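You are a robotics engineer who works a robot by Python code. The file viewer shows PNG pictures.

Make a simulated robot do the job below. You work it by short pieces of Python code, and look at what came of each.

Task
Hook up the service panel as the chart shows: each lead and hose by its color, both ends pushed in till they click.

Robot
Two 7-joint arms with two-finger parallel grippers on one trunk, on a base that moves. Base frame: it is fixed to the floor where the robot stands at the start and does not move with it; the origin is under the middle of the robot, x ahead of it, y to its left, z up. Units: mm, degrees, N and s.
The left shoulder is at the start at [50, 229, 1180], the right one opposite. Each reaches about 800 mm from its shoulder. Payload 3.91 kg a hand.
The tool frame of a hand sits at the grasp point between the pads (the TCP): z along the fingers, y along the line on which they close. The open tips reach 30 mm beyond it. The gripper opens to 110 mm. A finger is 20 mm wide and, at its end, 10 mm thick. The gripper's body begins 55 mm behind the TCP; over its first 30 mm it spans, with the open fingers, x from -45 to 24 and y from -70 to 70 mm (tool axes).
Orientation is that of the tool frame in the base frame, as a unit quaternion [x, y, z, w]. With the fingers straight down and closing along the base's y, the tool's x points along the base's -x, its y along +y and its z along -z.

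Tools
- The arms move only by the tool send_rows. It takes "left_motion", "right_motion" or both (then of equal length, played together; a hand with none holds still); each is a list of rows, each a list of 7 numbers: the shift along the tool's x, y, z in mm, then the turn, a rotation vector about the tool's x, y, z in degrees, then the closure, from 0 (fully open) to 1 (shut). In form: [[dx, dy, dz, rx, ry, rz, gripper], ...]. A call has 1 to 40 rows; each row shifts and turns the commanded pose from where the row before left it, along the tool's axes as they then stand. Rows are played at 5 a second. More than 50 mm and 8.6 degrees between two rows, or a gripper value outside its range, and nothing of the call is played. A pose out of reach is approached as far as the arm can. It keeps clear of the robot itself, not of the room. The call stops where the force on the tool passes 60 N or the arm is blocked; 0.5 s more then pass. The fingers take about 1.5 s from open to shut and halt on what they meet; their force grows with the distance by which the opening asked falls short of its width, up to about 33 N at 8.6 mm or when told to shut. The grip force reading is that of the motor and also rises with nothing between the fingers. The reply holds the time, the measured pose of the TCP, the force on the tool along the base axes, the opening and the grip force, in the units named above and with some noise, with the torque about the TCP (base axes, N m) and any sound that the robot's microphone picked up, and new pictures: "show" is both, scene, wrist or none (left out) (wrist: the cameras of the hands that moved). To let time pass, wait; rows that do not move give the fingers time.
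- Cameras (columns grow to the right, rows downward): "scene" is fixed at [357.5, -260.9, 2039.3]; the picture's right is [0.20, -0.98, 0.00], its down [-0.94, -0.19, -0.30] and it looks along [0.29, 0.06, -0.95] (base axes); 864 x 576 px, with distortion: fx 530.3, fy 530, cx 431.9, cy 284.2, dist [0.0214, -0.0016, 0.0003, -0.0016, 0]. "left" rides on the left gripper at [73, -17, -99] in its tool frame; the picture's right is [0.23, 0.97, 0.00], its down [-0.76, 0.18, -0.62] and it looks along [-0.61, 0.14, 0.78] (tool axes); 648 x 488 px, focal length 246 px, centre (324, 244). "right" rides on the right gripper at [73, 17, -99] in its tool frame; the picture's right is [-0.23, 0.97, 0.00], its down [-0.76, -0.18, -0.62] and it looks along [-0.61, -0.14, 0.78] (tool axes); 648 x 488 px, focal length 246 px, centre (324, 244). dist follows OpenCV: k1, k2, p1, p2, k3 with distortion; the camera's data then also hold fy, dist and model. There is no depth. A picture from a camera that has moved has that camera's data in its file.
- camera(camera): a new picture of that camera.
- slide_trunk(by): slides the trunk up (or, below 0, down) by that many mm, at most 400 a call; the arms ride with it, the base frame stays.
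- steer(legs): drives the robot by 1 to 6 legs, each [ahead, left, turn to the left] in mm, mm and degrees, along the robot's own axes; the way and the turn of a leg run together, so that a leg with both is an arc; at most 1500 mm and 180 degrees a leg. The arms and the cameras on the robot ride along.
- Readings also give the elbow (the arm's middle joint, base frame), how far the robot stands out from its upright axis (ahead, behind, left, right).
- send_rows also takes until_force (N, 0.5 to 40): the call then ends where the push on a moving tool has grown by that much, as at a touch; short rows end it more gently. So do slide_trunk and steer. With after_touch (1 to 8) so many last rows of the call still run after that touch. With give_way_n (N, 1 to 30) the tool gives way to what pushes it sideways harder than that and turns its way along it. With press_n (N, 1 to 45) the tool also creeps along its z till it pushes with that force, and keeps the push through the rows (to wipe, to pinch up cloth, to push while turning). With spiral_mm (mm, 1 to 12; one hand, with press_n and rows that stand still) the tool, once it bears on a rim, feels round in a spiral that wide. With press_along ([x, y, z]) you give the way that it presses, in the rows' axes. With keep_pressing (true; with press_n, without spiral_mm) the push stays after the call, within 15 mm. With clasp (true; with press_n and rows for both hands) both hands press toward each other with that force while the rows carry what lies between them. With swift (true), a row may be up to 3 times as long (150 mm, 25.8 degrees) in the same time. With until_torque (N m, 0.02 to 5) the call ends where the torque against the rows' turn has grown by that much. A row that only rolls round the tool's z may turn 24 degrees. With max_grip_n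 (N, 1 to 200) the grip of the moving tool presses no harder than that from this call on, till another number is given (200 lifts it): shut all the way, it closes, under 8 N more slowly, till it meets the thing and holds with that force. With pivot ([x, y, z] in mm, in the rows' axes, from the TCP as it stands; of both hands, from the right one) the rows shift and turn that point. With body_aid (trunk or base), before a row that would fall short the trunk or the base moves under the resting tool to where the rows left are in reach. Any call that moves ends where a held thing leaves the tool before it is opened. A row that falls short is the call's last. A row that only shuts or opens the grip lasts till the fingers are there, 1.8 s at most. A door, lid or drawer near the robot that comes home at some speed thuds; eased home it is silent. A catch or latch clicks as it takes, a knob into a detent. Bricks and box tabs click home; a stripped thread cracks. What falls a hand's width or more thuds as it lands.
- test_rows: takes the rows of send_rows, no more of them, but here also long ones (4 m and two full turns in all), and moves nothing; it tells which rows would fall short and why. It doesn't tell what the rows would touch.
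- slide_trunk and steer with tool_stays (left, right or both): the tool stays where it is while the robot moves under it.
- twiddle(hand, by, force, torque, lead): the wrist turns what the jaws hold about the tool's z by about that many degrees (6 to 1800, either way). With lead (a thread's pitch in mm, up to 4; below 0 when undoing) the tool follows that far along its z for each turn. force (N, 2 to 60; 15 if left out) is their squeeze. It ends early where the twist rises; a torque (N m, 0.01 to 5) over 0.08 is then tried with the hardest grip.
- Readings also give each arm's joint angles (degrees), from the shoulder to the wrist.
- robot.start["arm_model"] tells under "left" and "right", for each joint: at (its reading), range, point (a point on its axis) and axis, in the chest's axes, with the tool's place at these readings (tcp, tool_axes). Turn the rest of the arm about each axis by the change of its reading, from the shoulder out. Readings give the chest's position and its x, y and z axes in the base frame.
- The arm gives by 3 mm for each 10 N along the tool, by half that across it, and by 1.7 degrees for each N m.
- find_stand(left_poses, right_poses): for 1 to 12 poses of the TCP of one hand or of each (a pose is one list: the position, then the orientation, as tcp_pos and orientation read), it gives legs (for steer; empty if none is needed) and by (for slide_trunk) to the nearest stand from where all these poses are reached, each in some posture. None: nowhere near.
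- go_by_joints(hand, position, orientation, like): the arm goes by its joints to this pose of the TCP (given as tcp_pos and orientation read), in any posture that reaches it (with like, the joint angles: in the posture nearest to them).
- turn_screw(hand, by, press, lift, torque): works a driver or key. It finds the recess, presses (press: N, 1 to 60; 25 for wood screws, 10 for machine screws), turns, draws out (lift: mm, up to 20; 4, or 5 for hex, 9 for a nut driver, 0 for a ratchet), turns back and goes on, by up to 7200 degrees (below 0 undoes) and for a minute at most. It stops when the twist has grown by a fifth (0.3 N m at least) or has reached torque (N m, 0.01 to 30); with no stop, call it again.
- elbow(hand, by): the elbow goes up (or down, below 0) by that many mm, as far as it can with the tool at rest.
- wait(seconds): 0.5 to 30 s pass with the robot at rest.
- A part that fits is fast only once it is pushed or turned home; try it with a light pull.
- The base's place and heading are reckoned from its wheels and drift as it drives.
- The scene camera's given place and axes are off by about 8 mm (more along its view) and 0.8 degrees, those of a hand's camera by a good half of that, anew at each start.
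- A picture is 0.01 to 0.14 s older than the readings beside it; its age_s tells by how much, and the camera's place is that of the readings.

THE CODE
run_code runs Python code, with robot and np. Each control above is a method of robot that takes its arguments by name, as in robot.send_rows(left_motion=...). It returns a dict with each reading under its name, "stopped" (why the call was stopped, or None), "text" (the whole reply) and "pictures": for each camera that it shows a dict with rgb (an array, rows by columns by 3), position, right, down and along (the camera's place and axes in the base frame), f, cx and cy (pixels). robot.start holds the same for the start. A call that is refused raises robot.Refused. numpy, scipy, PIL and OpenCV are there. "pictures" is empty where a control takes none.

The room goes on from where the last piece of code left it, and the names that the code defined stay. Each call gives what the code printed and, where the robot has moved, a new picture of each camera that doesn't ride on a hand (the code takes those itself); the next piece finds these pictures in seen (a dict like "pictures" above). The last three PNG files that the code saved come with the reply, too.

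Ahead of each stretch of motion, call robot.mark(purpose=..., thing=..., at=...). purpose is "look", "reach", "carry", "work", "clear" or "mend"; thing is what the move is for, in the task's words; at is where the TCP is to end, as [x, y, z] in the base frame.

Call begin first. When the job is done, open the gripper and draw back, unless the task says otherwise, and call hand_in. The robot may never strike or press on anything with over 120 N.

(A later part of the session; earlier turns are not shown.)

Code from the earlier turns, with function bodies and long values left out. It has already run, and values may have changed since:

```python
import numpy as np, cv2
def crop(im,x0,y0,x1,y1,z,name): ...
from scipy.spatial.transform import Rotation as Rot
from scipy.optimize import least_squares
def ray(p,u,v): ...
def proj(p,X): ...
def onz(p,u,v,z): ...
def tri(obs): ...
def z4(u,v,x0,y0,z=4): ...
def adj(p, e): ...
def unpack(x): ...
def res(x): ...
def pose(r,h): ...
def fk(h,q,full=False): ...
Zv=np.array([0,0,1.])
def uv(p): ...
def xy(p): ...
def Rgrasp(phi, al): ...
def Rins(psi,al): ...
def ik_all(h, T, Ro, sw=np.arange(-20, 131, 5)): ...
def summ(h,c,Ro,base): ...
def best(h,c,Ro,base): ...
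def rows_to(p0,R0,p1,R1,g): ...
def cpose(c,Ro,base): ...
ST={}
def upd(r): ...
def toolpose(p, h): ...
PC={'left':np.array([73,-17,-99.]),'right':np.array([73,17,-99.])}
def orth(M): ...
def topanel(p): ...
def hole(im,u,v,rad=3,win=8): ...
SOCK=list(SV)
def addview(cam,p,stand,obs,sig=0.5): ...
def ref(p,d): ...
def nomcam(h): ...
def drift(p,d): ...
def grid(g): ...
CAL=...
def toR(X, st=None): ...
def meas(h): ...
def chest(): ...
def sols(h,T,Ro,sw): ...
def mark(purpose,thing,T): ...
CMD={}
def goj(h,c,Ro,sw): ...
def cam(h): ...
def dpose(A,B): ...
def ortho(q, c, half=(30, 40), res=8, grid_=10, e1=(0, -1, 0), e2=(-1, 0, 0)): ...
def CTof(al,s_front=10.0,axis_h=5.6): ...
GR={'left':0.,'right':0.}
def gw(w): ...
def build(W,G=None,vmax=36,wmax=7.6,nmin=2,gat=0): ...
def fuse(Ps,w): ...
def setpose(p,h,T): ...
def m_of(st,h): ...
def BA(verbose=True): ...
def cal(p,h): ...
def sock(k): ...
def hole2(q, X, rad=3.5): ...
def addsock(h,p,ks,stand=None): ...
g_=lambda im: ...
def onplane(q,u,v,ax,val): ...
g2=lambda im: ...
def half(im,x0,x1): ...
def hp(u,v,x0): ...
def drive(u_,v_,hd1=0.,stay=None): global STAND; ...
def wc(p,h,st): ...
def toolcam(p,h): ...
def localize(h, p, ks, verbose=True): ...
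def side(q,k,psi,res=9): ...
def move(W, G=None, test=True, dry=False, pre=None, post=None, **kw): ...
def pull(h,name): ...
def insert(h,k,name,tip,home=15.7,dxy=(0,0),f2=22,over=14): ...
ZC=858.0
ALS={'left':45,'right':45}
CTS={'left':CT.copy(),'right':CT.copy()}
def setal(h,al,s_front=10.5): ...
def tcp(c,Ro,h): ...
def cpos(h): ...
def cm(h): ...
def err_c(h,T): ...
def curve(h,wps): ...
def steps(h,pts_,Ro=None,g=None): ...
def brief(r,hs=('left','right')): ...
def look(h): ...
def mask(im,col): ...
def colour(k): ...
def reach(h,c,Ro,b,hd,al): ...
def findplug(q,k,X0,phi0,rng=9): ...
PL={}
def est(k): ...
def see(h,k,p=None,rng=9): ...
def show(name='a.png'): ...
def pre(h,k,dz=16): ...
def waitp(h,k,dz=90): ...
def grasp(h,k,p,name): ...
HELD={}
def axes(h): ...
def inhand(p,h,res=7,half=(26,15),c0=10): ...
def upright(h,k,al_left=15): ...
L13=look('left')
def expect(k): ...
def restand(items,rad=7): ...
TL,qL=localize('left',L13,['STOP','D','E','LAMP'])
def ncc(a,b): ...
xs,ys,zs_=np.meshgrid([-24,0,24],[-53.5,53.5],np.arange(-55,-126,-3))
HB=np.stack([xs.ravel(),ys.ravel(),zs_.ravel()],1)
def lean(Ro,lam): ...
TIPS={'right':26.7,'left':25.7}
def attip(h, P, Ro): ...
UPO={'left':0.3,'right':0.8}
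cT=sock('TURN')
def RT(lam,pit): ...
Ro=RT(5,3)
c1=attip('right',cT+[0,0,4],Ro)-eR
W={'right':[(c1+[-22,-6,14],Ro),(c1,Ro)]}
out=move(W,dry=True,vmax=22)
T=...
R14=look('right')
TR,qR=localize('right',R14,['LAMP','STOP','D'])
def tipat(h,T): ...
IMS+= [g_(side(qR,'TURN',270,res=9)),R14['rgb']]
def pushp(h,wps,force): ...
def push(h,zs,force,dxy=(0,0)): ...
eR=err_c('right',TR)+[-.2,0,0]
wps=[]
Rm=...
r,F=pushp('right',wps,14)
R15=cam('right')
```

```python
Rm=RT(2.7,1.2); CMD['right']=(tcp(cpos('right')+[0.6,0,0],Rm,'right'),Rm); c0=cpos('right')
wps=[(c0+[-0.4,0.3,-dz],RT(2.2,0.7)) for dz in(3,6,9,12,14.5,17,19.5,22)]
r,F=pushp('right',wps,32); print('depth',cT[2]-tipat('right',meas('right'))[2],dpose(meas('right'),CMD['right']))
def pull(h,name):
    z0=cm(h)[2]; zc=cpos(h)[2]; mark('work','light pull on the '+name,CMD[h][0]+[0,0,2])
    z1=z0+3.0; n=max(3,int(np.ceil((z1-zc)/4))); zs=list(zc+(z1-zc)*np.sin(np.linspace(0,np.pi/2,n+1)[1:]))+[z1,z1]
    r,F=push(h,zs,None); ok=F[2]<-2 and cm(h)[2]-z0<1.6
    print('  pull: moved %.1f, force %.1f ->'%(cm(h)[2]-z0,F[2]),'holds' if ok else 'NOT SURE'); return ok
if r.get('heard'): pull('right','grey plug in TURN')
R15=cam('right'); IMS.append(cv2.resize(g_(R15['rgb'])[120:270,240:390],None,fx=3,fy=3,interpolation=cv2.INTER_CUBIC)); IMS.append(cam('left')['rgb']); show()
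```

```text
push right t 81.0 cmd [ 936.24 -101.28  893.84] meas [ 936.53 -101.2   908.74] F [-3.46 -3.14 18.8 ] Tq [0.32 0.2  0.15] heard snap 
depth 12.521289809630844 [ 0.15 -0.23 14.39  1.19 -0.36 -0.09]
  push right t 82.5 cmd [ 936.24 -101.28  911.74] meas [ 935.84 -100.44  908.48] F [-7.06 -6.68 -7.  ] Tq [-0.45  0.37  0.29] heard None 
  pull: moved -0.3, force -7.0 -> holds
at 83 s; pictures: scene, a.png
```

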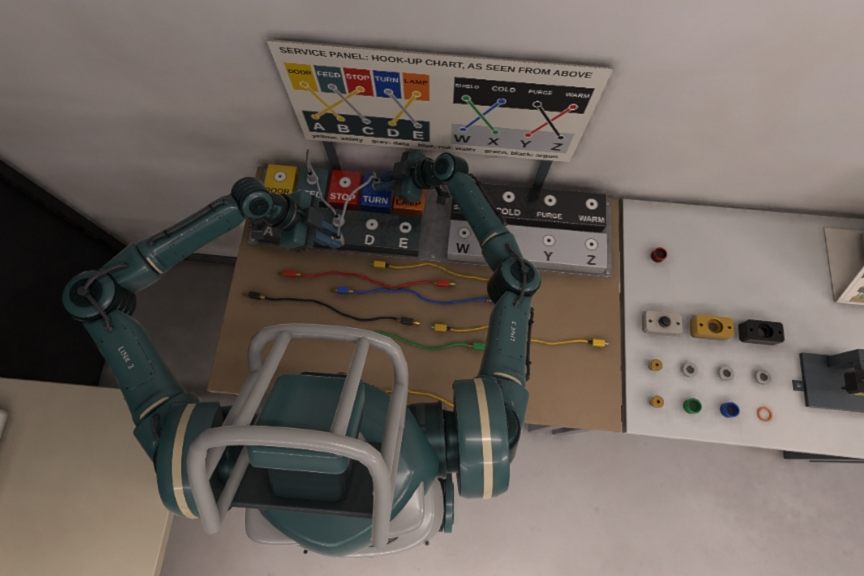

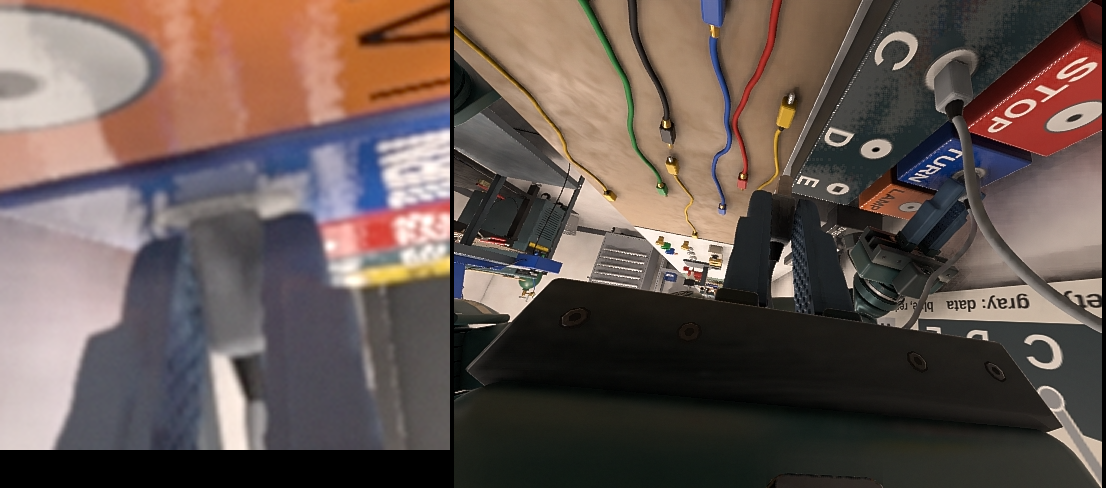

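```python
def marg(h,c,Ro,b,hd,al):
    Rz=Rot.from_rotvec([0,0,np.radians(hd)]).as_matrix(); T=Rz.T@(np.asarray(c)-Ro@CTof(al,10.5,6.5)-[b[0],b[1],1179])
    ss=[x for x in ik_all(h,T,Rz.T@Ro,[80,95,110,120]) if x[1][5]<0]
    return max([min(x[3],x[1][3]-18) for x in ss],default=-1)
G=grid(CAL['g'])
pairs={'A-STOP':(('A',175),('STOP',219)),'DOOR-B':(('DOOR',140),('B',205)),'D-LAMP':(('D',175),('LAMP',228)),'SHIELD-X':(('SHIELD',170),('X',190)),'W-COLD':(('W',165),('COLD',223)),'PURGE-Z':(('PURGE',172),('Z',185)),'Y-WARM':(('Y',160),('WARM',225))}
vs=list(range(-60,-461,-50))
for b_,hd in((278,9),(250,5),(240,0),(200,0),(250,-6)):
    print('stand u',b_,'hd',hd,'v:',vs)
    for k in('y3','y2','y1','gr','bl','bk','rd'):
        al=42 if k=='y3' else 48
        print('   %-9s'%k,[int(min(marg('left',CAL['P'][k+'L'],Rgrasp(90,al),(b_,v_),hd,al),marg('right',CAL['P'][k+'R'],Rgrasp(-90,al),(b_,v_),hd,al))) for v_ in vs])
    for n,(l,r_) in pairs.items():
        print('   %-9s'%n,[int(min(marg('left',G[l[0]]+[0,0,15],Rins(l[1],46),(b_,v_),hd,46),marg('right',G[r_[0]]+[0,0,15],Rins(r_[1],46),(b_,v_),hd,46))) for v_ in vs])
```

```text
stand u 278 hd 9 v: [-60, -110, -160, -210, -260, -310, -360, -410, -460]
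   y3        [-1, -1, -1, 4, 12, 19, 18, 16, 14]
   y2        [-1, -1, -1, -1, -1, -1, 5, 11, 14]
   y1        [-1, -1, -1, 0, 6, 13, 9, 5, 2]
   gr        [1, 7, 11, 14, 15, 13, 10, 6, -1]
   bl        [-1, 2, 8, 13, 14, 13, 12, 9, 2]
   bk        [14, 15, 15, 9, 4, -1, -1, -1, -1]
   rd        [12, 14, 13, 11, 9, 5, -1, -1, -1]
   A-STOP    [39, 39, 34, 24, 11, -1, -1, -1, -1]
   DOOR-B    [40, 30, 21, 10, -1, -1, -1, -1, -1]
   D-LAMP    [22, 31, 39, 43, 41, 37, 27, 15, -1]
   SHIELD-X  [-1, -1, -1, -1, 9, 19, 27, 34, 41]
   W-COLD    [-1, -1, 3, 13, 23, 31, 40, 44, 42]
   PURGE-Z   [-1, -1, -1, -1, -1, -1, -1, -1, 8]
   Y-WARM    [-1, -1, -1, -1, -1, -1, 6, 15, 25]
stand u 250 hd 5 v: [-60, -110, -160, -210, -260, -310, -360, -410, -460]
   y3        [-1, -1, -1, 7, 15, 19, 17, 16, 11]
   y2        [-1, -1, -1, -1, -1, 1, 7, 13, 14]
   y1        [-1, -1, 0, 4, 10, 14, 11, 6, 3]
   gr        [5, 10, 14, 15, 15, 13, 8, 3, -1]
   bl        [-1, 4, 11, 13, 13, 12, 10, 5, -1]
   bk        [14, 14, 12, 6, -1, -1, -1, -1, -1]
   rd        [12, 13, 12, 10, 8, -1, -1, -1, -1]
   A-STOP    [41, 32, 22, 9, -1, -1, -1, -1, -1]
   DOOR-B    [33, 24, 14, 2, -1, -1, -1, -1, -1]
   D-LAMP    [25, 34, 42, 42, 34, 25, 8, -1, -1]
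   SHIELD-X  [-1, -1, -1, -1, 10, 21, 29, 37, 41]
   W-COLD    [-1, -1, 6, 17, 26, 35, 43, 47, 40]
   PURGE-Z   [-1, -1, -1, -1, -1, -1, -1, -1, 9]
   Y-WARM    [-1, -1, -1, -1, -1, -1, 9, 19, 28]
stand u 240 hd 0 v: [-60, -110, -160, -210, -260, -310, -360, -410, -460]
   y3        [-1, -1, 4, 12, 17, 19, 17, 12, 4]
   y2        [-1, -1, -1, -1, -1, 4, 12, 13, 14]
   y1        [-1, 0, 4, 8, 14, 14, 9, 5, 0]
   gr        [7, 13, 15, 15, 14, 11, 5, -1, -1]
   bl        [2, 9, 12, 13, 13, 11, 8, -1, -1]
   bk        [14, 13, 9, 3, -1, -1, -1, -1, -1]
   rd        [12, 13, 12, 9, 0, -1, -1, -1, -1]
   A-STOP    [30, 20, 4, -1, -1, -1, -1, -1, -1]
   DOOR-B    [26, 16, 5, -1, -1, -1, -1, -1, -1]
   D-LAMP    [31, 36, 33, 28, 18, -1, -1, -1, -1]
   SHIELD-X  [-1, -1, -1, 5, 18, 28, 36, 43, 34]
   W-COLD    [-1, 1, 13, 23, 32, 41, 39, 35, 29]
   PURGE-Z   [-1, -1, -1, -1, -1, -1, -1, 4, 17]
   Y-WARM    [-1, -1, -1, -1, -1, 4, 15, 25, 34]
stand u 200 hd 0 v: [-60, -110, -160, -210, -260, -310, -360, -410, -460]
   y3        [-1, -1, -1, 8, 17, 19, 16, 7, -1]
   y2        [-1, -1, -1, -1, -1, 3, 11, 12, 13]
   y1        [-1, 0, 6, 9, 13, 13, 10, 7, 1]
   gr        [8, 13, 14, 14, 13, 12, 4, -1, -1]
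   bl        [-1, 7, 11, 13, 13, 11, 5, -1, -1]
   bk        [13, 12, 8, 1, -1, -1, -1, -1, -1]
   rd        [13, 14, 12, 6, -1, -1, -1, -1, -1]
   A-STOP    [5, -1, -1, -1, -1, -1, -1, -1, -1]
   DOOR-B    [22, 12, -1, -1, -1, -1, -1, -1, -1]
   D-LAMP    [13, 12, 5, -1, -1, -1, -1, -1, -1]
   SHIELD-X  [-1, -1, -1, -1, -1, 19, 29, 35, 31]
   W-COLD    [-1, -1, 5, 15, 19, 20, 17, 11, -1]
   PURGE-Z   [-1, -1, -1, -1, -1, -1, -1, -1, -1]
   Y-WARM    [-1, -1, -1, -1, -1, -1, -1, 10, 15]
stand u 250 hd -6 v: [-60, -110, -160, -210, -260, -310, -360, -410, -460]
   y3        [-1, 4, 13, 16, 17, 19, 13, 6, -1]
   y2        [-1, -1, -1, -1, 3, 10, 14, 15, 14]
   y1        [-1, 3, 6, 11, 13, 11, 5, 0, -1]
   gr        [13, 15, 15, 14, 12, 6, 0, -1, -1]
   bl        [8, 11, 12, 13, 13, 9, 3, -1, -1]
   bk        [13, 10, 4, -1, -1, -1, -1, -1, -1]
   rd        [13, 13, 11, 3, -1, -1, -1, -1, -1]
   A-STOP    [20, 9, -1, -1, -1, -1, -1, -1, -1]
   DOOR-B    [18, 8, -1, -1, -1, -1, -1, -1, -1]
   D-LAMP    [30, 29, 25, 18, 5, -1, -1, -1, -1]
   SHIELD-X  [-1, -1, 7, 20, 30, 39, 43, 35, 26]
   W-COLD    [-1, 12, 22, 31, 34, 34, 32, 28, 19]
   PURGE-Z   [-1, -1, -1, -1, -1, -1, 6, 19, 29]
   Y-WARM    [-1, -1, -1, -1, -1, 12, 23, 29, 31]
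at 83 s; pictures: none, as the robot has not moved
```

```python
c0=cpos('right'); Rm=CMD['right'][1]; est('grR'); est('grL')
# ease the side load off before opening
mark('clear','grey plug in TURN',tcp(*waitp('right','grR'),'right'))
rows,Ps=steps('right',[c0+[-2,-1.5,-2]]*2,Rm,[1.0,gw(30)])
r=upd(robot.send_rows(right_motion=rows)); CMD['right']=Ps[-1]; GR['right']=gw(30); brief(r,['right'])
c0=cpos('right'); eL=err_c('left',TL)*[1,1,.7]; RiL=Rins(92,55); cE=sock('E'); c1=attip('left',cE+[0,0,5],RiL)-eL
W={'right':[(c0+[-5,-30,8],Rm,.12),(c0+[-45,-75,45],Rins(265,45),.3),([760,-330,1000],Rins(268,72),.62),(*waitp('right','grR'),1)],
   'left':[(cpos('left')+[2,-8,0],RiL,.25),([775,-165,990],RiL,.65),(c1+[-8,0,22],RiL,.87),(c1,RiL,1)]}
r=move(W)
L14=look('left'); TL,qL=localize('left',L14,['D','LAMP'])
print('tip - socket',tipat('left',TL)-cE)
IMS+= [g_(side(qL,'E',90,res=9)),L14['rgb']]; show()
```

```text
t 83.2 stopped:  {}
  right c [933.48 -99.2  912.71] err [-0.84  3.41  2.69] F [-2.65 -0.32 -1.3 ] w 29.9 g 0.0 q [ 69  19 -71  44 118 -56 -74]
TEST 22 right hand would fall short: row 21, 22 (row 21: joint 4 at its end (1 is at the shoulder); short by 6.0 mm and 1.0 degrees; the last pose is in reach with the trunk moved by -100.0 mm; with body_aid the robot looks for a place from which the rows are in reach)
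Traceback (most recent call last):
  File "code58", line 10, in <module>
    r=move(W)
  File "code43", line 15, in move
    raise Exception('short')
Exception: short
at 83 s; pictures: scene
```

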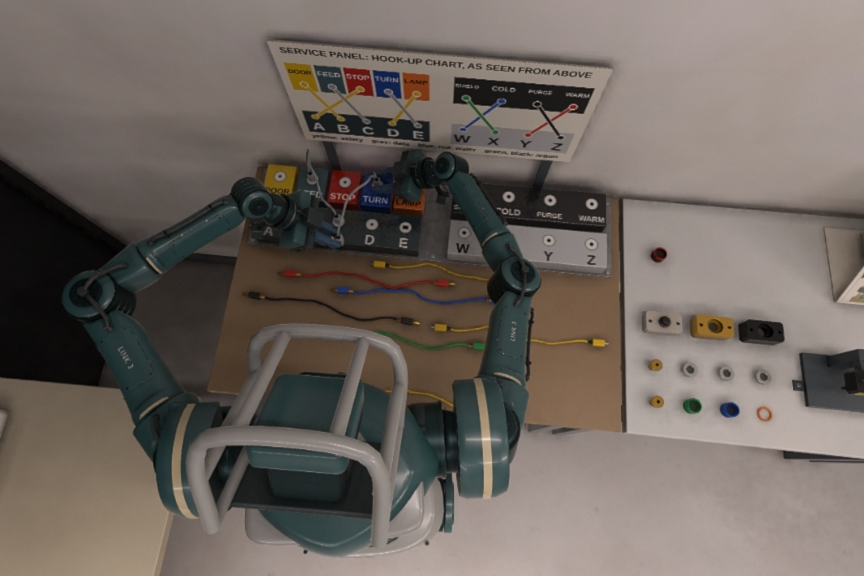

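```python
print(uv(ST['right_ft_torque']))
ct_old=CTS['right'].copy(); cc=c0; 
def conv(c,Rm,h,ct_old): return c-Rm@ct_old+Rm@CTS[h]
setal('right',47)
f_=lambda c,R_:(conv(np.asarray(c,float),R_,'right',ct_old),R_)
W={'right':[(*f_(c0+[-6,-30,8],Rm),.1),(*f_(c0+[-45,-75,45],Rins(265,45)),.25),([760,-330,1000],Rins(268,85),.55),(*pre('right','grR',70)[:1],Rgrasp(-90,38),.85),(*pre('right','grR'),1)],
   'left':[(cpos('left')+[2,-8,0],RiL,.25),([775,-165,990],RiL,.65),(c1+[-8,0,22],RiL,.87),(c1,RiL,1)]}
mark('carry','second grey plug to E',tcp(c1,RiL,'left'))
r=move(W)
L14=look('left'); TL,qL=localize('left',L14,['D','LAMP'])
print('tip - socket',tipat('left',TL)-cE)
IMS+= [g_(side(qL,'E',90,res=9)),L14['rgb']]; show()
```

```text
[ 0.18 -0.12 -0.17]
t 88.8 stopped:  {}
  right c [ 572.11 -377.24  876.32] err [0.09 0.13 2.33] F [-0.57  0.26  0.1 ] w 29.9 g 0.0 q [  92   27 -128  127   86 -104   22]
  left c [ 830.76 -180.14  925.76] err [-1.08  0.2   0.28] F [-0.5   0.96 -0.3 ] w 13.6 g 33.3 q [ 82   6 -93  57 113 -60 -55]
   left res px [ 0.01 -0.01 -0.02  0.01] c true-cmd [-1.12  0.65 -2.43] rot [ 0.09 -0.07  0.15] sd [0.19 0.48 0.31]
tip - socket [-1.35  0.7   5.11]
at 89 s; pictures: scene, a.png
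```

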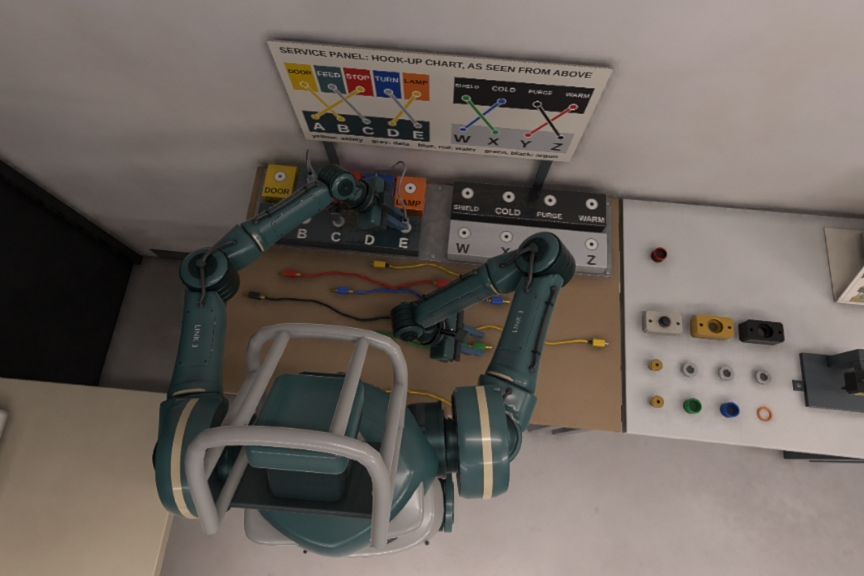

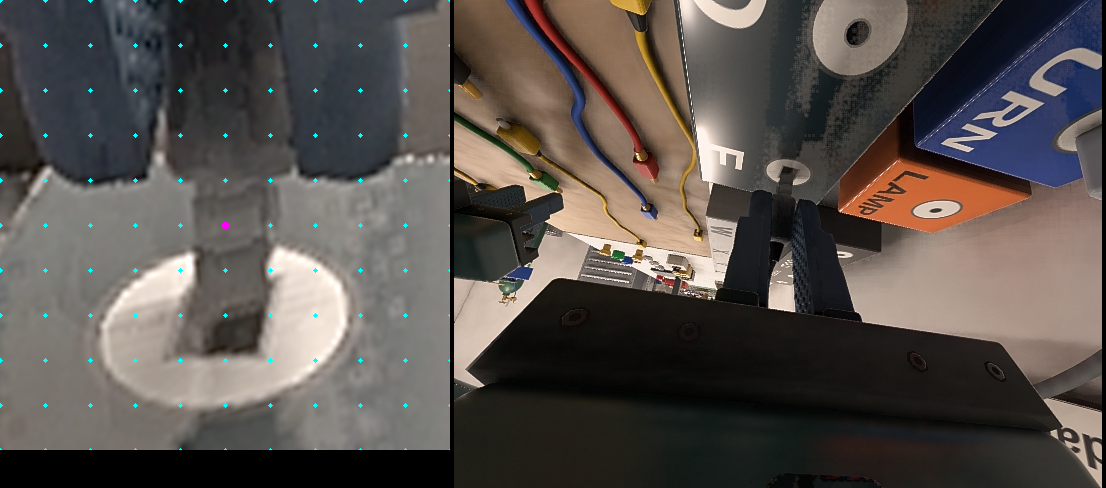

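```python
def heard(r): return any(w in str(r.get('heard')) for w in('snap','click'))
def insert(h,k,name,T,depth,over=13,f2=34):
    # T: true tool pose from the last picture
    S_=sock(k); d=S_-tipat(h,T); zc=cpos(h)[2]; zhome=zc+d[2]-depth; zm=cm(h)[2]+d[2]
    mark('work',name+' into '+k,CMD[h][0]+d-[0,0,depth])
    n=int(np.ceil((zc-zhome)/2.6)); zs=[zc-1]+list(np.linspace(zc-1,zhome,n+1)[1:])
    r,F=push(h,zs,18,d[:2]); dep=zm-cm(h)[2]; print('  depth %.1f'%dep)
    if not heard(r):
        if dep<2.5: print('  ON THE RIM?'); return False
        z=cpos(h)[2]; r,F=push(h,list(np.linspace(z,zhome-over,int(np.ceil((z-zhome+over)/2.8))+1)[1:]),f2); print('  depth %.1f'%(zm-cm(h)[2]))
        if not heard(r): print('  NO CLICK YET'); return False
    return pull(h,name+' in '+k)
ok=insert('left','E','second grey plug',TL,12.5); print(ok)
IMS.append(cv2.resize(g_(cam('left')['rgb'])[130:280,260:410],None,fx=3,fy=3,interpolation=cv2.INTER_CUBIC))
pR=see('right','grR'); show()
```

```text
push left t 91.1 cmd [ 833.12 -181.07  919.59] meas [ 834.   -180.86  920.81] F [-0.35  0.44  2.7 ] Tq [-0.07  0.02 -0.03] heard None stopped in row 8 (left hand): the force on the tool changed 
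  depth -0.2
  ON THE RIM?
False
  see grR [ 572.3  -378.41  858.  ] shift [ 0.31 -1.04] phi -90.0 score 212
at 91 s; pictures: scene, a.png
```

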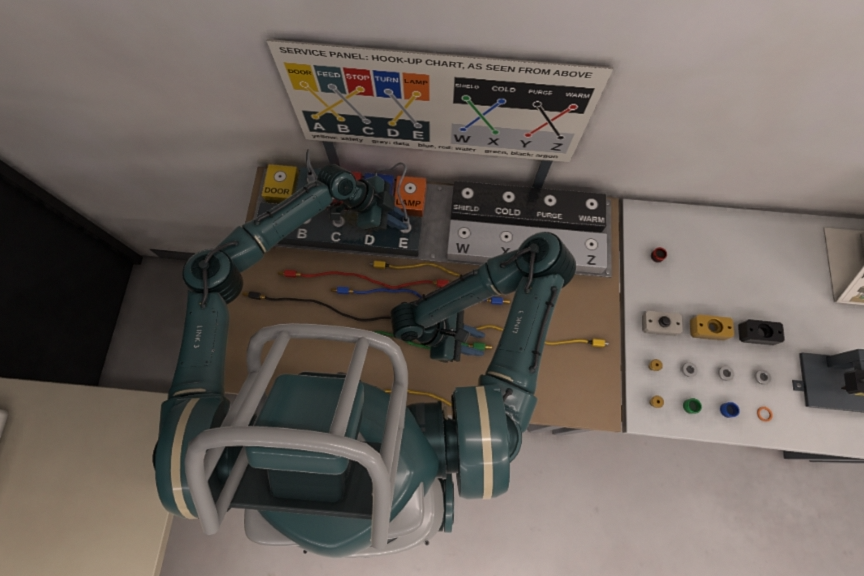

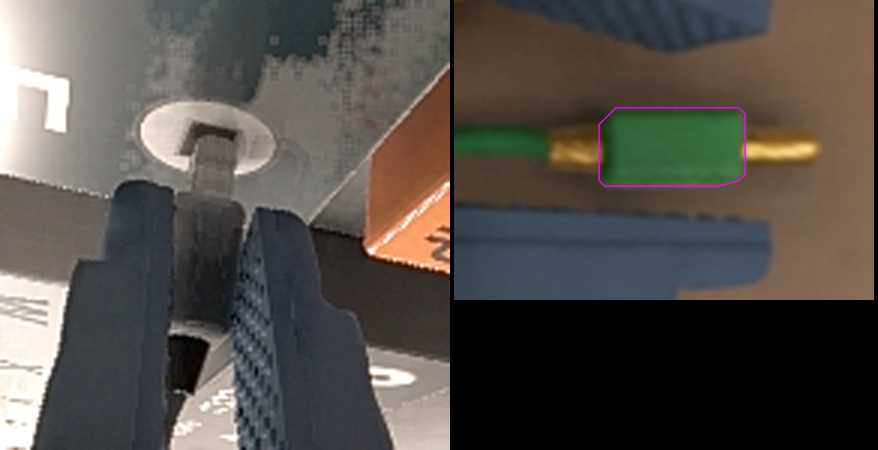

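```python
L15=look('left'); TL,qL=localize('left',L15,['D','LAMP'])
print('tip - socket',tipat('left',TL)-cE)
IMS+=[g_(ortho(qL,cE,half=(16,22),res=12,grid_=2)),g_(inhand(HELD['left'],'left')),g_(inhand(L13,'left')),g_(inhand(L15,'left'))]; show()
# the left plug as the right camera saw it from the opposite side, and from the side
qR_=cal(pR,'right'); print(proj(qR_,cE))
```

```text
left res px [ 0.01 -0.01 -0.03  0.02] c true-cmd [ 0.32  0.55 -0.83] rot [-0.59 -0.35 -0.35] sd [0.19 0.46 0.32]
tip - socket [ 1.56 -0.38  0.79]
[-94.87 640.94]
at 91 s; pictures: a.png
```

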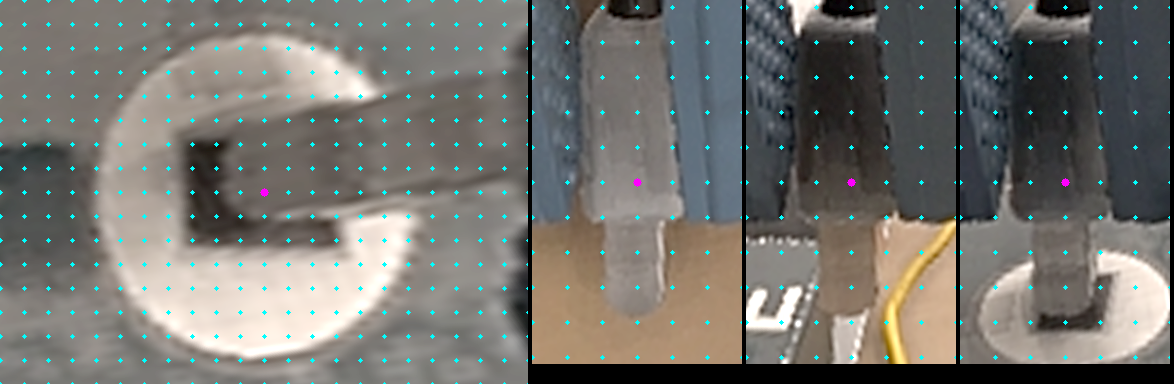

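```python
UPO['left']=-1.3; TIPS['left']=26.3
d=cE-tipat('left',TL); print(d)
mark('mend','second grey plug into E',CMD['left'][0]+[d[0],d[1],0])
def insert(h,k,name,T,depth,over=13,f2=34,first=-1,purpose='work'):
    S_=sock(k); d=S_-tipat(h,T); zc=cpos(h)[2]; zhome=zc+d[2]-depth; zm=cm(h)[2]+d[2]
    if purpose: mark(purpose,name+' into '+k,CMD[h][0]+d-[0,0,depth])
    n=int(np.ceil((zc-zhome)/2.6)); zs=[zc+first]+list(np.linspace(zc+first,zhome,n+1)[1:])
    r,F=push(h,zs,18,d[:2]); dep=zm-cm(h)[2]; print('  depth %.1f'%dep)
    if not heard(r):
        if dep<2.5: print('  ON THE RIM?'); return False
        z=cpos(h)[2]; r,F=push(h,list(np.linspace(z,zhome-over,int(np.ceil((z-zhome+over)/2.8))+1)[1:]),f2); print('  depth %.1f'%(zm-cm(h)[2]))
        if not heard(r): print('  NO CLICK YET'); return False
    return pull(h,name+' in '+k)
ok=insert('left','E','second grey plug',TL,12.5,first=2.5,purpose=None); print(ok)
L16=look('left'); TL,qL=localize('left',L16,['D','LAMP']); print('tip - socket',tipat('left',TL)-cE)
IMS.append(cv2.resize(g_(L16['rgb'])[130:280,260:410],None,fx=3,fy=3,interpolation=cv2.INTER_CUBIC)); show()
```

```text
[-1.61  1.99 -0.21]
  push left t 92.6 cmd [ 831.51 -179.08  906.88] meas [ 832.81 -179.39  913.29] F [-2.71  3.71 10.4 ] Tq [-0.08  0.06 -0.06] heard None 
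  depth 7.3
  push left t 93.9 cmd [ 831.51 -179.08  893.88] meas [ 831.55 -179.77  908.61] F [-1.76  5.12 23.5 ] Tq [-0.28  0.05 -0.05] heard snap 
  depth 12.0
  push left t 95.4 cmd [ 831.51 -179.08  911.61] meas [ 832.69 -179.29  908.4 ] F [ 1.88  0.6  -7.7 ] Tq [ 0.15 -0.13  0.06] heard None 
  pull: moved -0.2, force -7.7 -> holds
True
   left res px [ 0.01 -0.01 -0.02  0.01] c true-cmd [ 0.42  0.21 -5.76] rot [ 0.28 -0.08 -0.22] sd [0.16 0.43 0.38]
tip - socket [ -0.02   0.02 -12.72]
at 95 s; pictures: scene, a.png
```

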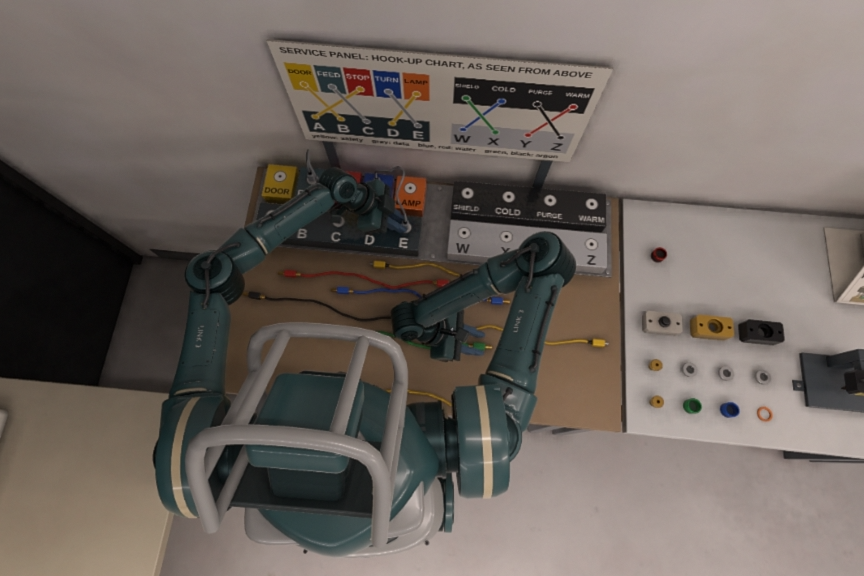

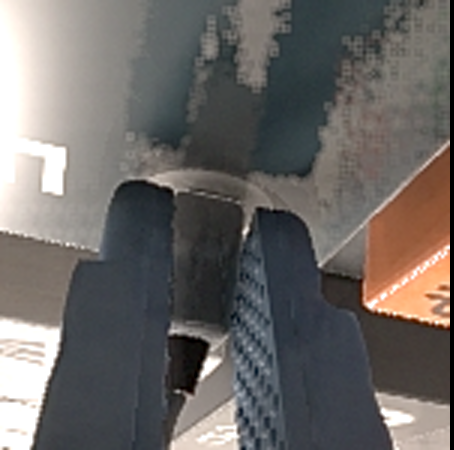

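```python
def grasp(h,k,p,name,other=None):
    e=err_c(h,p['T']); X,ph=PL[k]; Ro=Rgrasp(ph,ALS[h]); c0=cpos(h); c1=X-e
    mark('reach',name,tcp(X,Ro,h))
    P_=[np.r_[c0[:2]+(c1-c0)[:2]*a,c0[2]+(c1-c0)[2]*b] for a,b in((.7,.3),(1,.7),(1,.93),(1,1),(1,1))]
    rows,Ps=steps(h,P_,Ro,[GR[h]]*3+[gw(24),1.0]); kw={h+'_motion':rows}
    if other:
        o='left' if h=='right' else 'right'; kw[o+'_motion']=[[0.]*6+[other]]*5; GR[o]=other
    r=upd(robot.send_rows(**kw)); CMD[h]=Ps[-1]; GR[h]=1.0; brief(r,[h])
    p=look(h); HELD[h]=p; IMS.append(g_(inhand(p,h)))
    zg=(p['T'][0]+p['T'][1]@CTS[h])[2]; UPO[h]=ZC-zg; print('  grasp z %.2f K %.2f M %.2f cmd+e %.2f'%(zg,2*zg-cm(h)[2],cm(h)[2],X[2]))
    if not 12.5<r[h+'_width']<15.5: raise Exception('grip width')
grasp('right','grR',pR,'green hose, right plug',other=gw(30))
c0=cpos('left'); ct_old=CTS['left'].copy(); setal('left',47); f_=lambda c,R_:(conv(np.asarray(c,float),R_,'left',ct_old),R_)
est('grL'); PL['grL']=(PL['grL'][0]+[.3,-1,0],90.)
up_=upright('right','grR',14)
W={'left':[(*f_(c0+[-5,18,22],RiL),.12),(*f_(c0+[-65,45,55],RiL),.3),([660,-50,985],Rgrasp(90,5),.62),(pre('left','grL',60)[0],Rgrasp(90,39),.87),(*pre('left','grL'),1)],
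   'right':[(cpos('right')*.5+.5*up_[0],Rgrasp(-90,30),.25),(*up_,.5),(*up_,1)]}
mark('reach','green hose, left plug',tcp(PL['grL'][0],Rgrasp(90,47),'left'))
r=move(W)
pL=see('left','grL'); show()
```

```text
t 98.2 stopped:  {}
  right c [ 573.52 -378.64  857.76] err [ 1.16 -0.57  2.82] F [-0.86 -0.51  0.3 ] w 14.1 g 32.6 q [  90   26 -129  125   83 -102   22]
  grasp z 857.81 K 857.87 M 857.76 cmd+e 858.00
t 102.6 stopped:  {}
  left c [570.77 -13.37 874.32] err [-0.17  0.26  0.33] F [0.06 0.6  0.  ] w 29.5 g 0.0 q [  98   -8 -127  106   97  -98   10]
  right c [ 573.44 -364.16  887.41] err [1.04 0.26 3.25] F [ 0.55 -0.46  0.1 ] w 14.1 g 32.8 q [ 101   56 -124  143   75  -84    7]
  see grL [569.65 -11.95 858.  ] shift [-1.24  1.67] phi 91.0 score 213
at 103 s; pictures: scene, a.png
```

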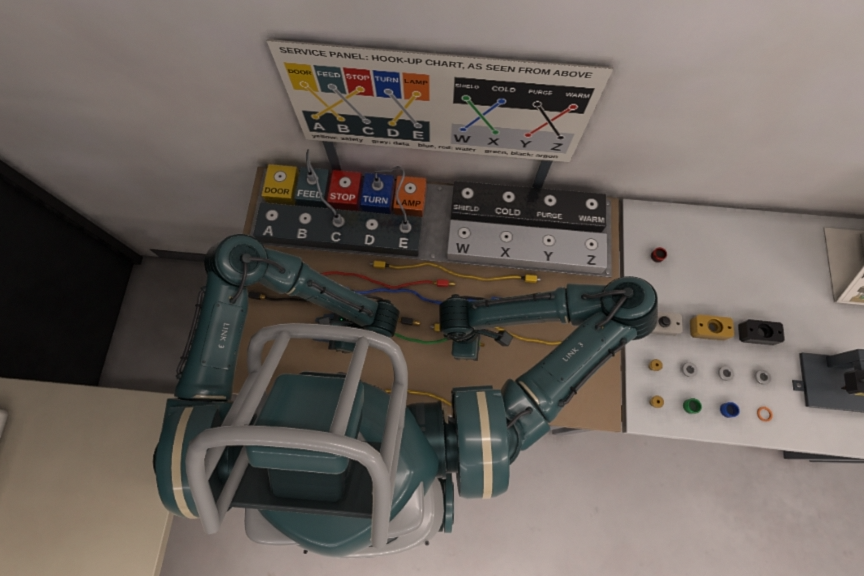

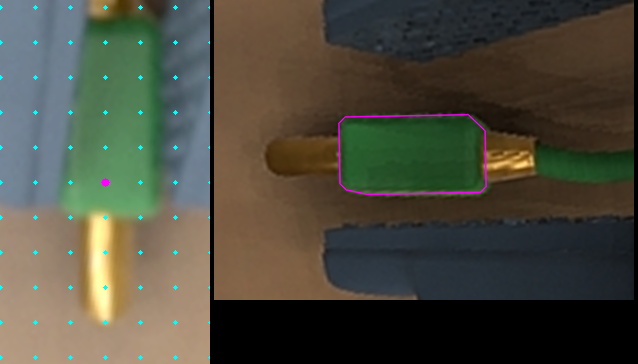

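```python
def look(h):
    p=cam(h); K=toolpose(topanel(p),h); F=fuse([CMD[h],K,meas(h)],[.0,.5,.5]); F=(F[0],fuse([CMD[h],F],[.4,.6])[1])
    q=setpose(p,h,F); q['T']=F; CMD[h]=F; return q
DONE={'FEED','C','TURN','E'}
def visible(h,p):
    q=cal(p,h); ks=[]
    for k in SOCK:
        if k in DONE: continue
        X=sock(k); d=X-q['position']
        if d@q['along']<20 or np.linalg.norm(d)>340 or -d[2]/np.linalg.norm(d)<.2: continue
        px=proj(q,X+np.array([[11,0,0],[-11,0,0],[0,11,0],[0,-11,0]])); x0=335 if h=='left' else 315
        if px.min()<2 or px[:,0].max()>645 or px[:,1].max()>275: continue
        if any(y>160 and abs(x-x0)<12+.75*(y-160) for x,y in px): continue
        ks.append(k)
    return ks
def localize(h,p,ks=None,verbose=True):
    q=cal(p,h); X=[];O=[];used=[]
    for k in (visible(h,p) if ks is None else ks):
        H,ar,sz=hole2(q,sock(k))
        if .55*expect(k)<ar<1.45*expect(k): X.append(sock(k)); O.append(proj(q,H)); used.append(k)
        elif verbose: print('   rejected',k,round(ar))
    X=np.array(X);O=np.array(O)
    f=lambda e:np.r_[(np.atleast_2d(proj(adj(q,e),X))-O).ravel()/0.15,e/[1.,1,1,.13,.13,.13]]
    o=least_squares(f,np.zeros(6),loss='soft_l1',f_scale=2); q2=adj(q,o.x); tc=toolcam(p,h)
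    Ro=np.stack([q2[k] for k in('right','down','along')],1)@np.stack([tc[k] for k in('right','down','along')],1).T
    T=(q2['position']-Ro@tc['position'],Ro)
    if verbose: print('  loc',h,used,'max res px %.2f'%(np.abs(o.fun[:-6]).max()*.15),'c true-cmd',err_c(h,T),'sd',np.sqrt(np.diag(np.linalg.inv(o.jac.T@o.jac)))[:3])
    return T,q2
CMD['right']=meas('right')
grasp('left','grL',pL,'green hose, left plug')
W={'left':[([580,-25,930],Rgrasp(97,15),.35),([660,-70,985],Rins(150,47),1)],
   'right':[([590,-352,935],Rgrasp(-100,-5),.35),([660,-310,985],Rins(215,47),1)]}
mark('carry','green hose to SHIELD and X',tcp(sock('SHIELD')+[0,0,40],Rins(175,47),'left'))
r=move(W)
r=drive(255,-325,5)
pL=look('left'); pR=look('right'); print(visible('left',pL),visible('right',pR))
restand([('left',pL,visible('left',pL)),('right',pR,visible('right',pR))])
IMS+=[pL['rgb'],pR['rgb']]; show()
```

```text
t 104.2 stopped:  {}
  left c [570.66 -13.82 857.58] err [ 0.36 -1.29 -0.79] F [-0.51 -0.05  0.2 ] w 13.5 g 32.8 q [  96   -8 -128  103   96  -97   10]
  grasp z 857.69 K 857.81 M 857.58 cmd+e 858.00
TEST 18 right hand would fall short: row 5, 8, 9, 12, 13, 14, 15, 16, 17 (row 5: joint 4 at its end (1 is at the shoulder); short by 8.0 mm and 4.0 degrees; the last pose is in reach with the trunk moved by -200.0 mm; with body_aid the robot looks for a place from which the rows are in reach)
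Traceback (most recent call last):
  File "code64", line 35, in <module>
    r=move(W)
  File "code43", line 15, in move
    raise Exception('short')
Exception: short
at 104 s; pictures: scene
```

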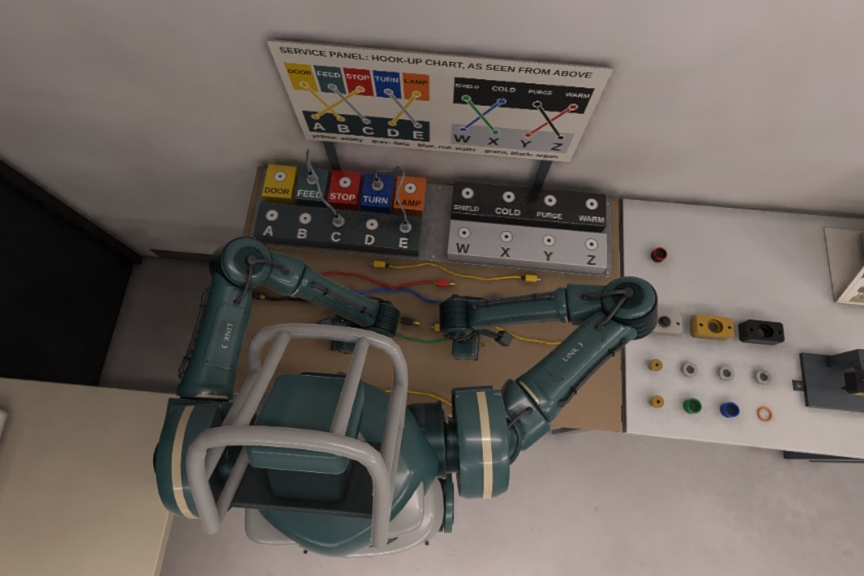

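```python
W={'left':[([605,-28,930],Rgrasp(97,15),.35),([720,-85,985],Rins(150,47),1)],
   'right':[([635,-350,930],Rgrasp(-98,-3),.35),([735,-315,985],Rins(222,47),1)]}
r=move(W)
r=drive(255,-325,5)
pL=look('left'); pR=look('right'); print(visible('left',pL),visible('right',pR))
restand([('left',pL,visible('left',pL)),('right',pR,visible('right',pR))])
IMS+=[pL['rgb'],pR['rgb']]; show()
```

```text
t 108.3 stopped:  {}
  left c [719.79 -84.07 984.66] err [-0.2   0.99 -0.36] F [-0.09  0.11  0.7 ] w 13.5 g 33.0 q [  95   36 -104  126   47  -56   67]
  right c [ 733.09 -315.72  983.63] err [-1.82 -0.67 -1.26] F [ 0.19 -0.12 -0.3 ] w 14.1 g 33.1 q [ 101   82 -111  136   62  -43   32]
chest [ 255.63 -322.8  1185.4 ] 4.863840742524882 None 110.4
left [ -17.2  -189.79   -0.36   -0.13    0.01   -3.99] [  94.   36. -104.  126.   47.  -56.   67.]
right [ -35.53 -191.45   -0.86    0.09    0.4    -4.2 ] [ 101.   82. -111.  136.   62.  -43.   32.]
['D'] ['Y', 'Z']
  drift [ 0.83 -1.51  0.35] n 3 rms px 0.04
at 111 s; pictures: scene, a.png
```

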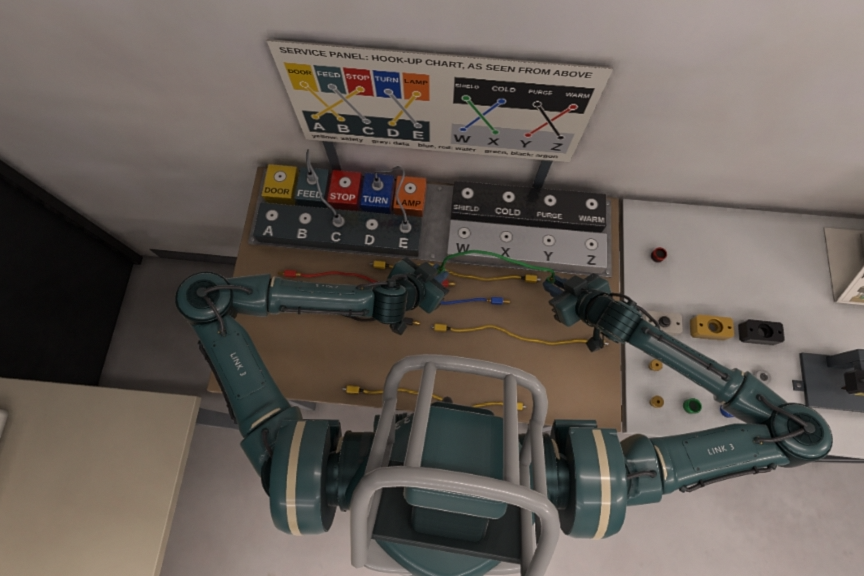

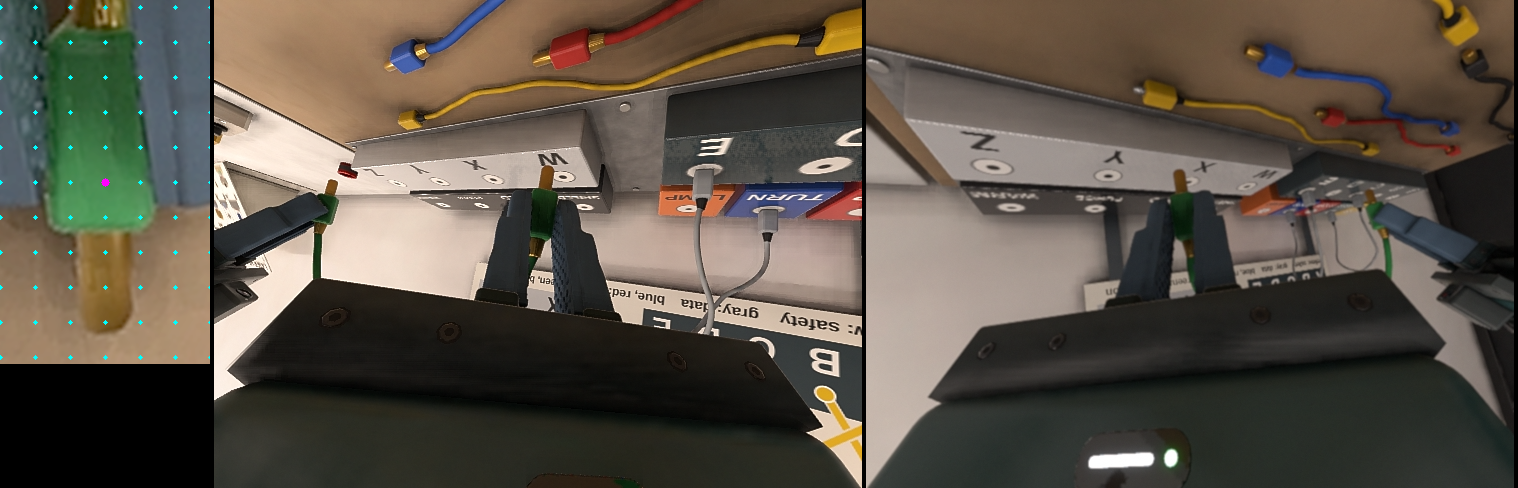

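```python
TIPS.update(left=30.2,right=28.9)
def hover(h,k,psi,dz=10):
    Ro=Rins(psi,ALS[h]); return attip(h,sock(k)+[0,0,dz],Ro),Ro
def check(h,k,psi):
    p=look(h); T,q=localize(h,p); print('  tip - socket',tipat(h,T)-sock(k)); IMS.append(g_(side(q,k,psi,res=7))); return T,p
c1,Ro=hover('left','SHIELD',175)
W={'left':[([820,-312,985],Rins(168,47),.5),(c1+[-12,0,22],Ro,.87),(c1,Ro,1)],'right':[([770,-500,985],Rins(205,47),.5),([834,-495,965],Rins(195,47),1)]}
mark('carry','green hose to SHIELD',tcp(c1,Ro,'left'))
r=move(W)
TL,pL=check('left','SHIELD',175); IMS.append(pL['rgb']); show()
```

```text
t 113.4 stopped:  {}
  left c [ 938.96 -321.7   935.17] err [-0.06 -0.64  0.77] F [-0.26 -0.57 -0.7 ] w 13.5 g 33.3 q [  84    0 -100   56   52  -53   64]
  right c [ 834.24 -494.94  965.22] err [0.16 0.11 0.14] F [ 0.08 -0.21  0.  ] w 14.1 g 33.0 q [  95   57 -108  113   47  -51   66]
  loc left ['LAMP', 'SHIELD', 'COLD'] max res px 0.12 c true-cmd [ 0.83  0.92 -0.64] sd [0.25 0.32 0.15]
  tip - socket [ 1.49 -0.05  9.84]
at 113 s; pictures: scene, a.png
```

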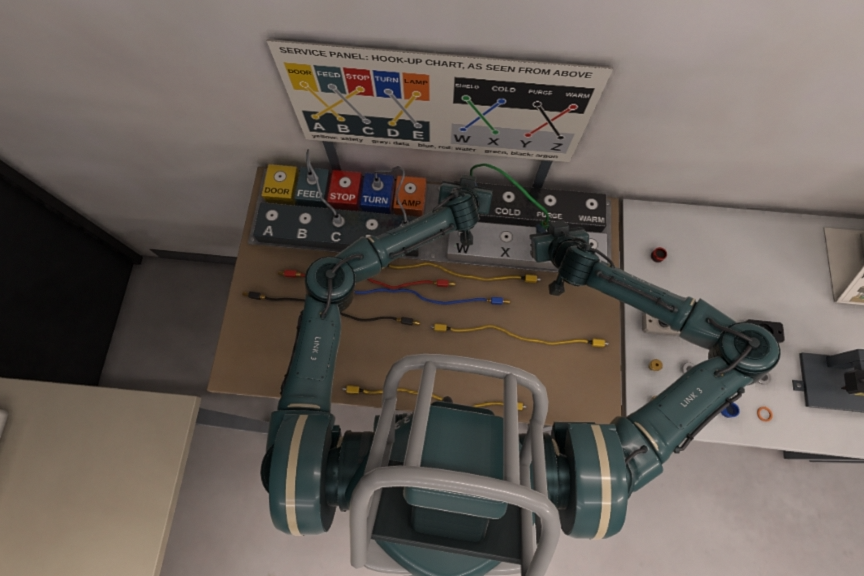

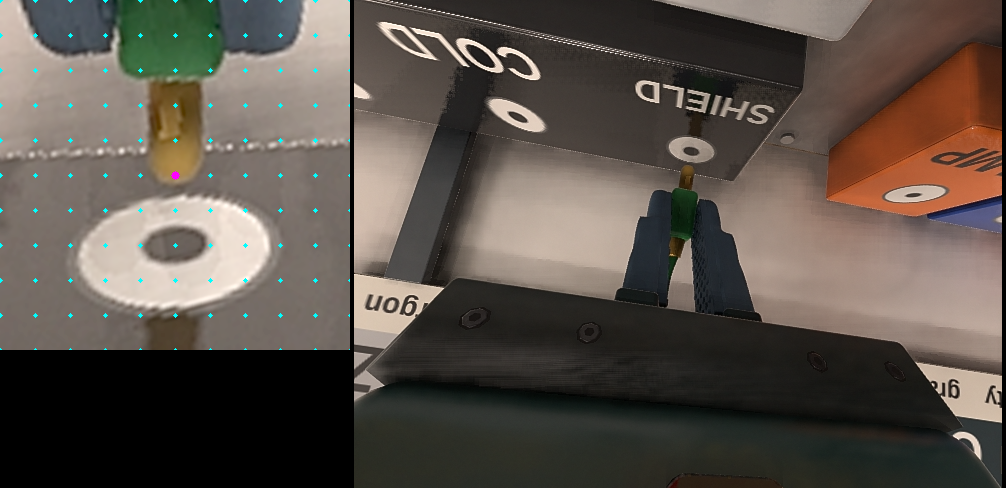

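```python
def insert(h,k,name,T,depth,over=13,f2=34,first=None,purpose='work'):
    S_=sock(k); d=S_-tipat(h,T); zc=cpos(h)[2]; ztouch=zc+d[2]; zhome=ztouch-depth; zm=cm(h)[2]+d[2]
    if purpose: mark(purpose,name+' into '+k,CMD[h][0]+d-[0,0,depth])
    z1=max(ztouch+3,zc-3.5) if first is None else zc+first
    n=int(np.ceil((z1-zhome)/3.0)); zs=list(np.linspace(z1,zhome,n+1))
    r,F=push(h,zs,20,d[:2]); dep=zm-cm(h)[2]; print('  depth %.1f'%dep)
    if not heard(r):
        if dep<2.5: print('  ON THE RIM?'); return False
        z=cpos(h)[2]; r,F=push(h,list(np.linspace(z,zhome-over,int(np.ceil((z-zhome+over)/2.8))+1)[1:]),f2); print('  depth %.1f'%(zm-cm(h)[2]))
        if not heard(r): print('  NO CLICK YET'); return False
    ok=pull(h,name+' in '+k)
    if ok: DONE.add(k)
    return ok
def after(h,k):
    p=cam(h); IMS.append(cv2.resize(g_(p['rgb'])[140:260,265:385],None,fx=2.9,fy=2.9,interpolation=cv2.INTER_CUBIC)); return p
ok=insert('left','SHIELD','green plug',TL,15); print(ok)
after('left','SHIELD'); show()
```

```text
push left t 115.6 cmd [ 938.31 -321.8   910.11] meas [ 937.15 -321.3   916.26] F [-3.23  0.85  9.3 ] Tq [ 0.11 -0.05  0.  ] heard None 
  depth 9.1
  push left t 116.9 cmd [ 938.31 -321.8   897.11] meas [ 936.99 -321.81  909.09] F [-3.07  3.25 20.7 ] Tq [ 0.08 -0.07  0.03] heard snap 
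  depth 16.2
  push left t 118.2 cmd [ 938.31 -321.8   912.09] meas [ 938.65 -321.75  908.97] F [-0.05 -0.5  -4.6 ] Tq [-0.01  0.12 -0.03] heard None 
  pull: moved -0.1, force -4.6 -> holds
True
at 118 s; pictures: scene, a.png
```

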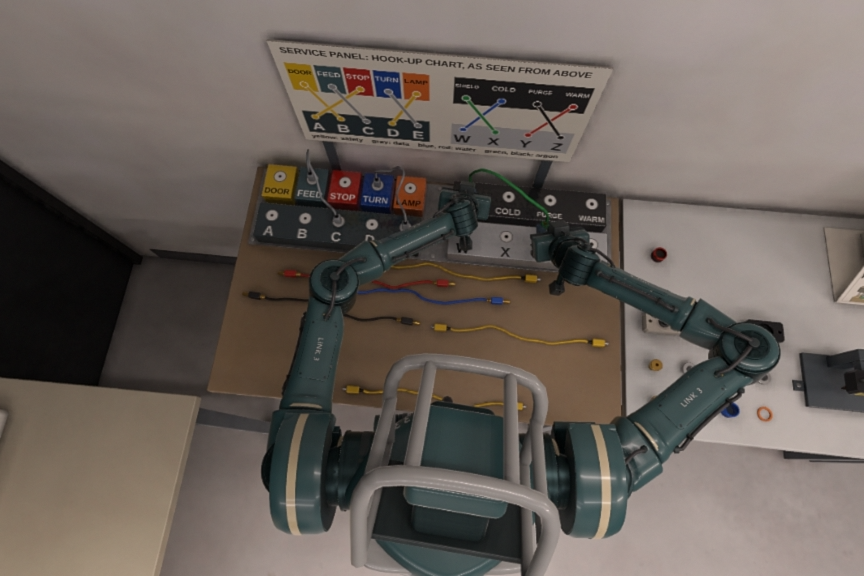

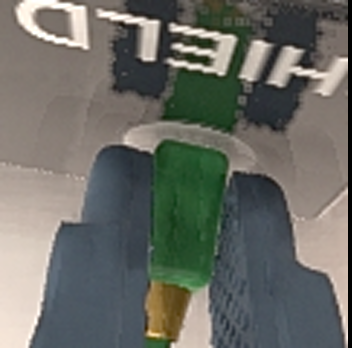

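```python
def retreat(h,al_new,back=(35,35),s=.12):
    # first waypoint of a draw-back, and switch to the next grasp's tilt
    c0=cpos(h); Rm=CMD[h][1]; _,up=axes(h); u_=Rm@up; u_[2]=0; u_/=np.linalg.norm(u_); old=CTS[h].copy(); setal(h,al_new)
    return (conv(c0+u_*back[0]+Zv*back[1],Rm,h,old),Rm,s)
est('y3L'); est('y3R')
w0=retreat('left',42)
c1,Ro=hover('right','X',190)
W={'left':[w0,([790,-280,1000],Rins(155,50),.38),([735,-170,965],Rgrasp(102,5),.7),(PL['y3L'][0]+[-4,-3,45],Rgrasp(90,36),.9),(PL['y3L'][0]+[-3,0,18],Rgrasp(90,42),1)],
   'right':[(cpos('right')+[0,1,0],CMD['right'][1],.3),(c1+[-4,-8,16],Ro,.8),(c1,Ro,1)]}
mark('clear','green plug in SHIELD',tcp(*W['left'][-1][:2],'left'))
r=move(W,{'left':gw(24)},pre={'left':gw(30)},gat=6)
TR,pR=check('right','X',190); pL=see('left','y3L'); show()
```

```text
t 125.5 stopped:  {}
  left c [ 743.94 -126.81  875.76] err [-1.29  0.13 -0.29] F [-0.56  0.36  0.1 ] w 24.0 g 0.0 q [  92    5 -123   73   83  -97  -26]
  right c [ 834.69 -421.32  932.1 ] err [ 0.79 -0.64 -1.1 ] F [ 0.48 -0.25 -0.4 ] w 14.1 g 33.1 q [  89   42 -106  109   39  -60   82]
  loc right ['PURGE', 'WARM', 'W', 'Y'] max res px 0.11 c true-cmd [0.94 0.54 0.91] sd [0.25 0.23 0.12]
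  tip - socket [ 0.38  0.38 10.27]
  see y3L [ 745.2  -126.81  858.  ] shift [-2.91  0.19] phi 89.9 score 170
at 125 s; pictures: scene, a.png
```

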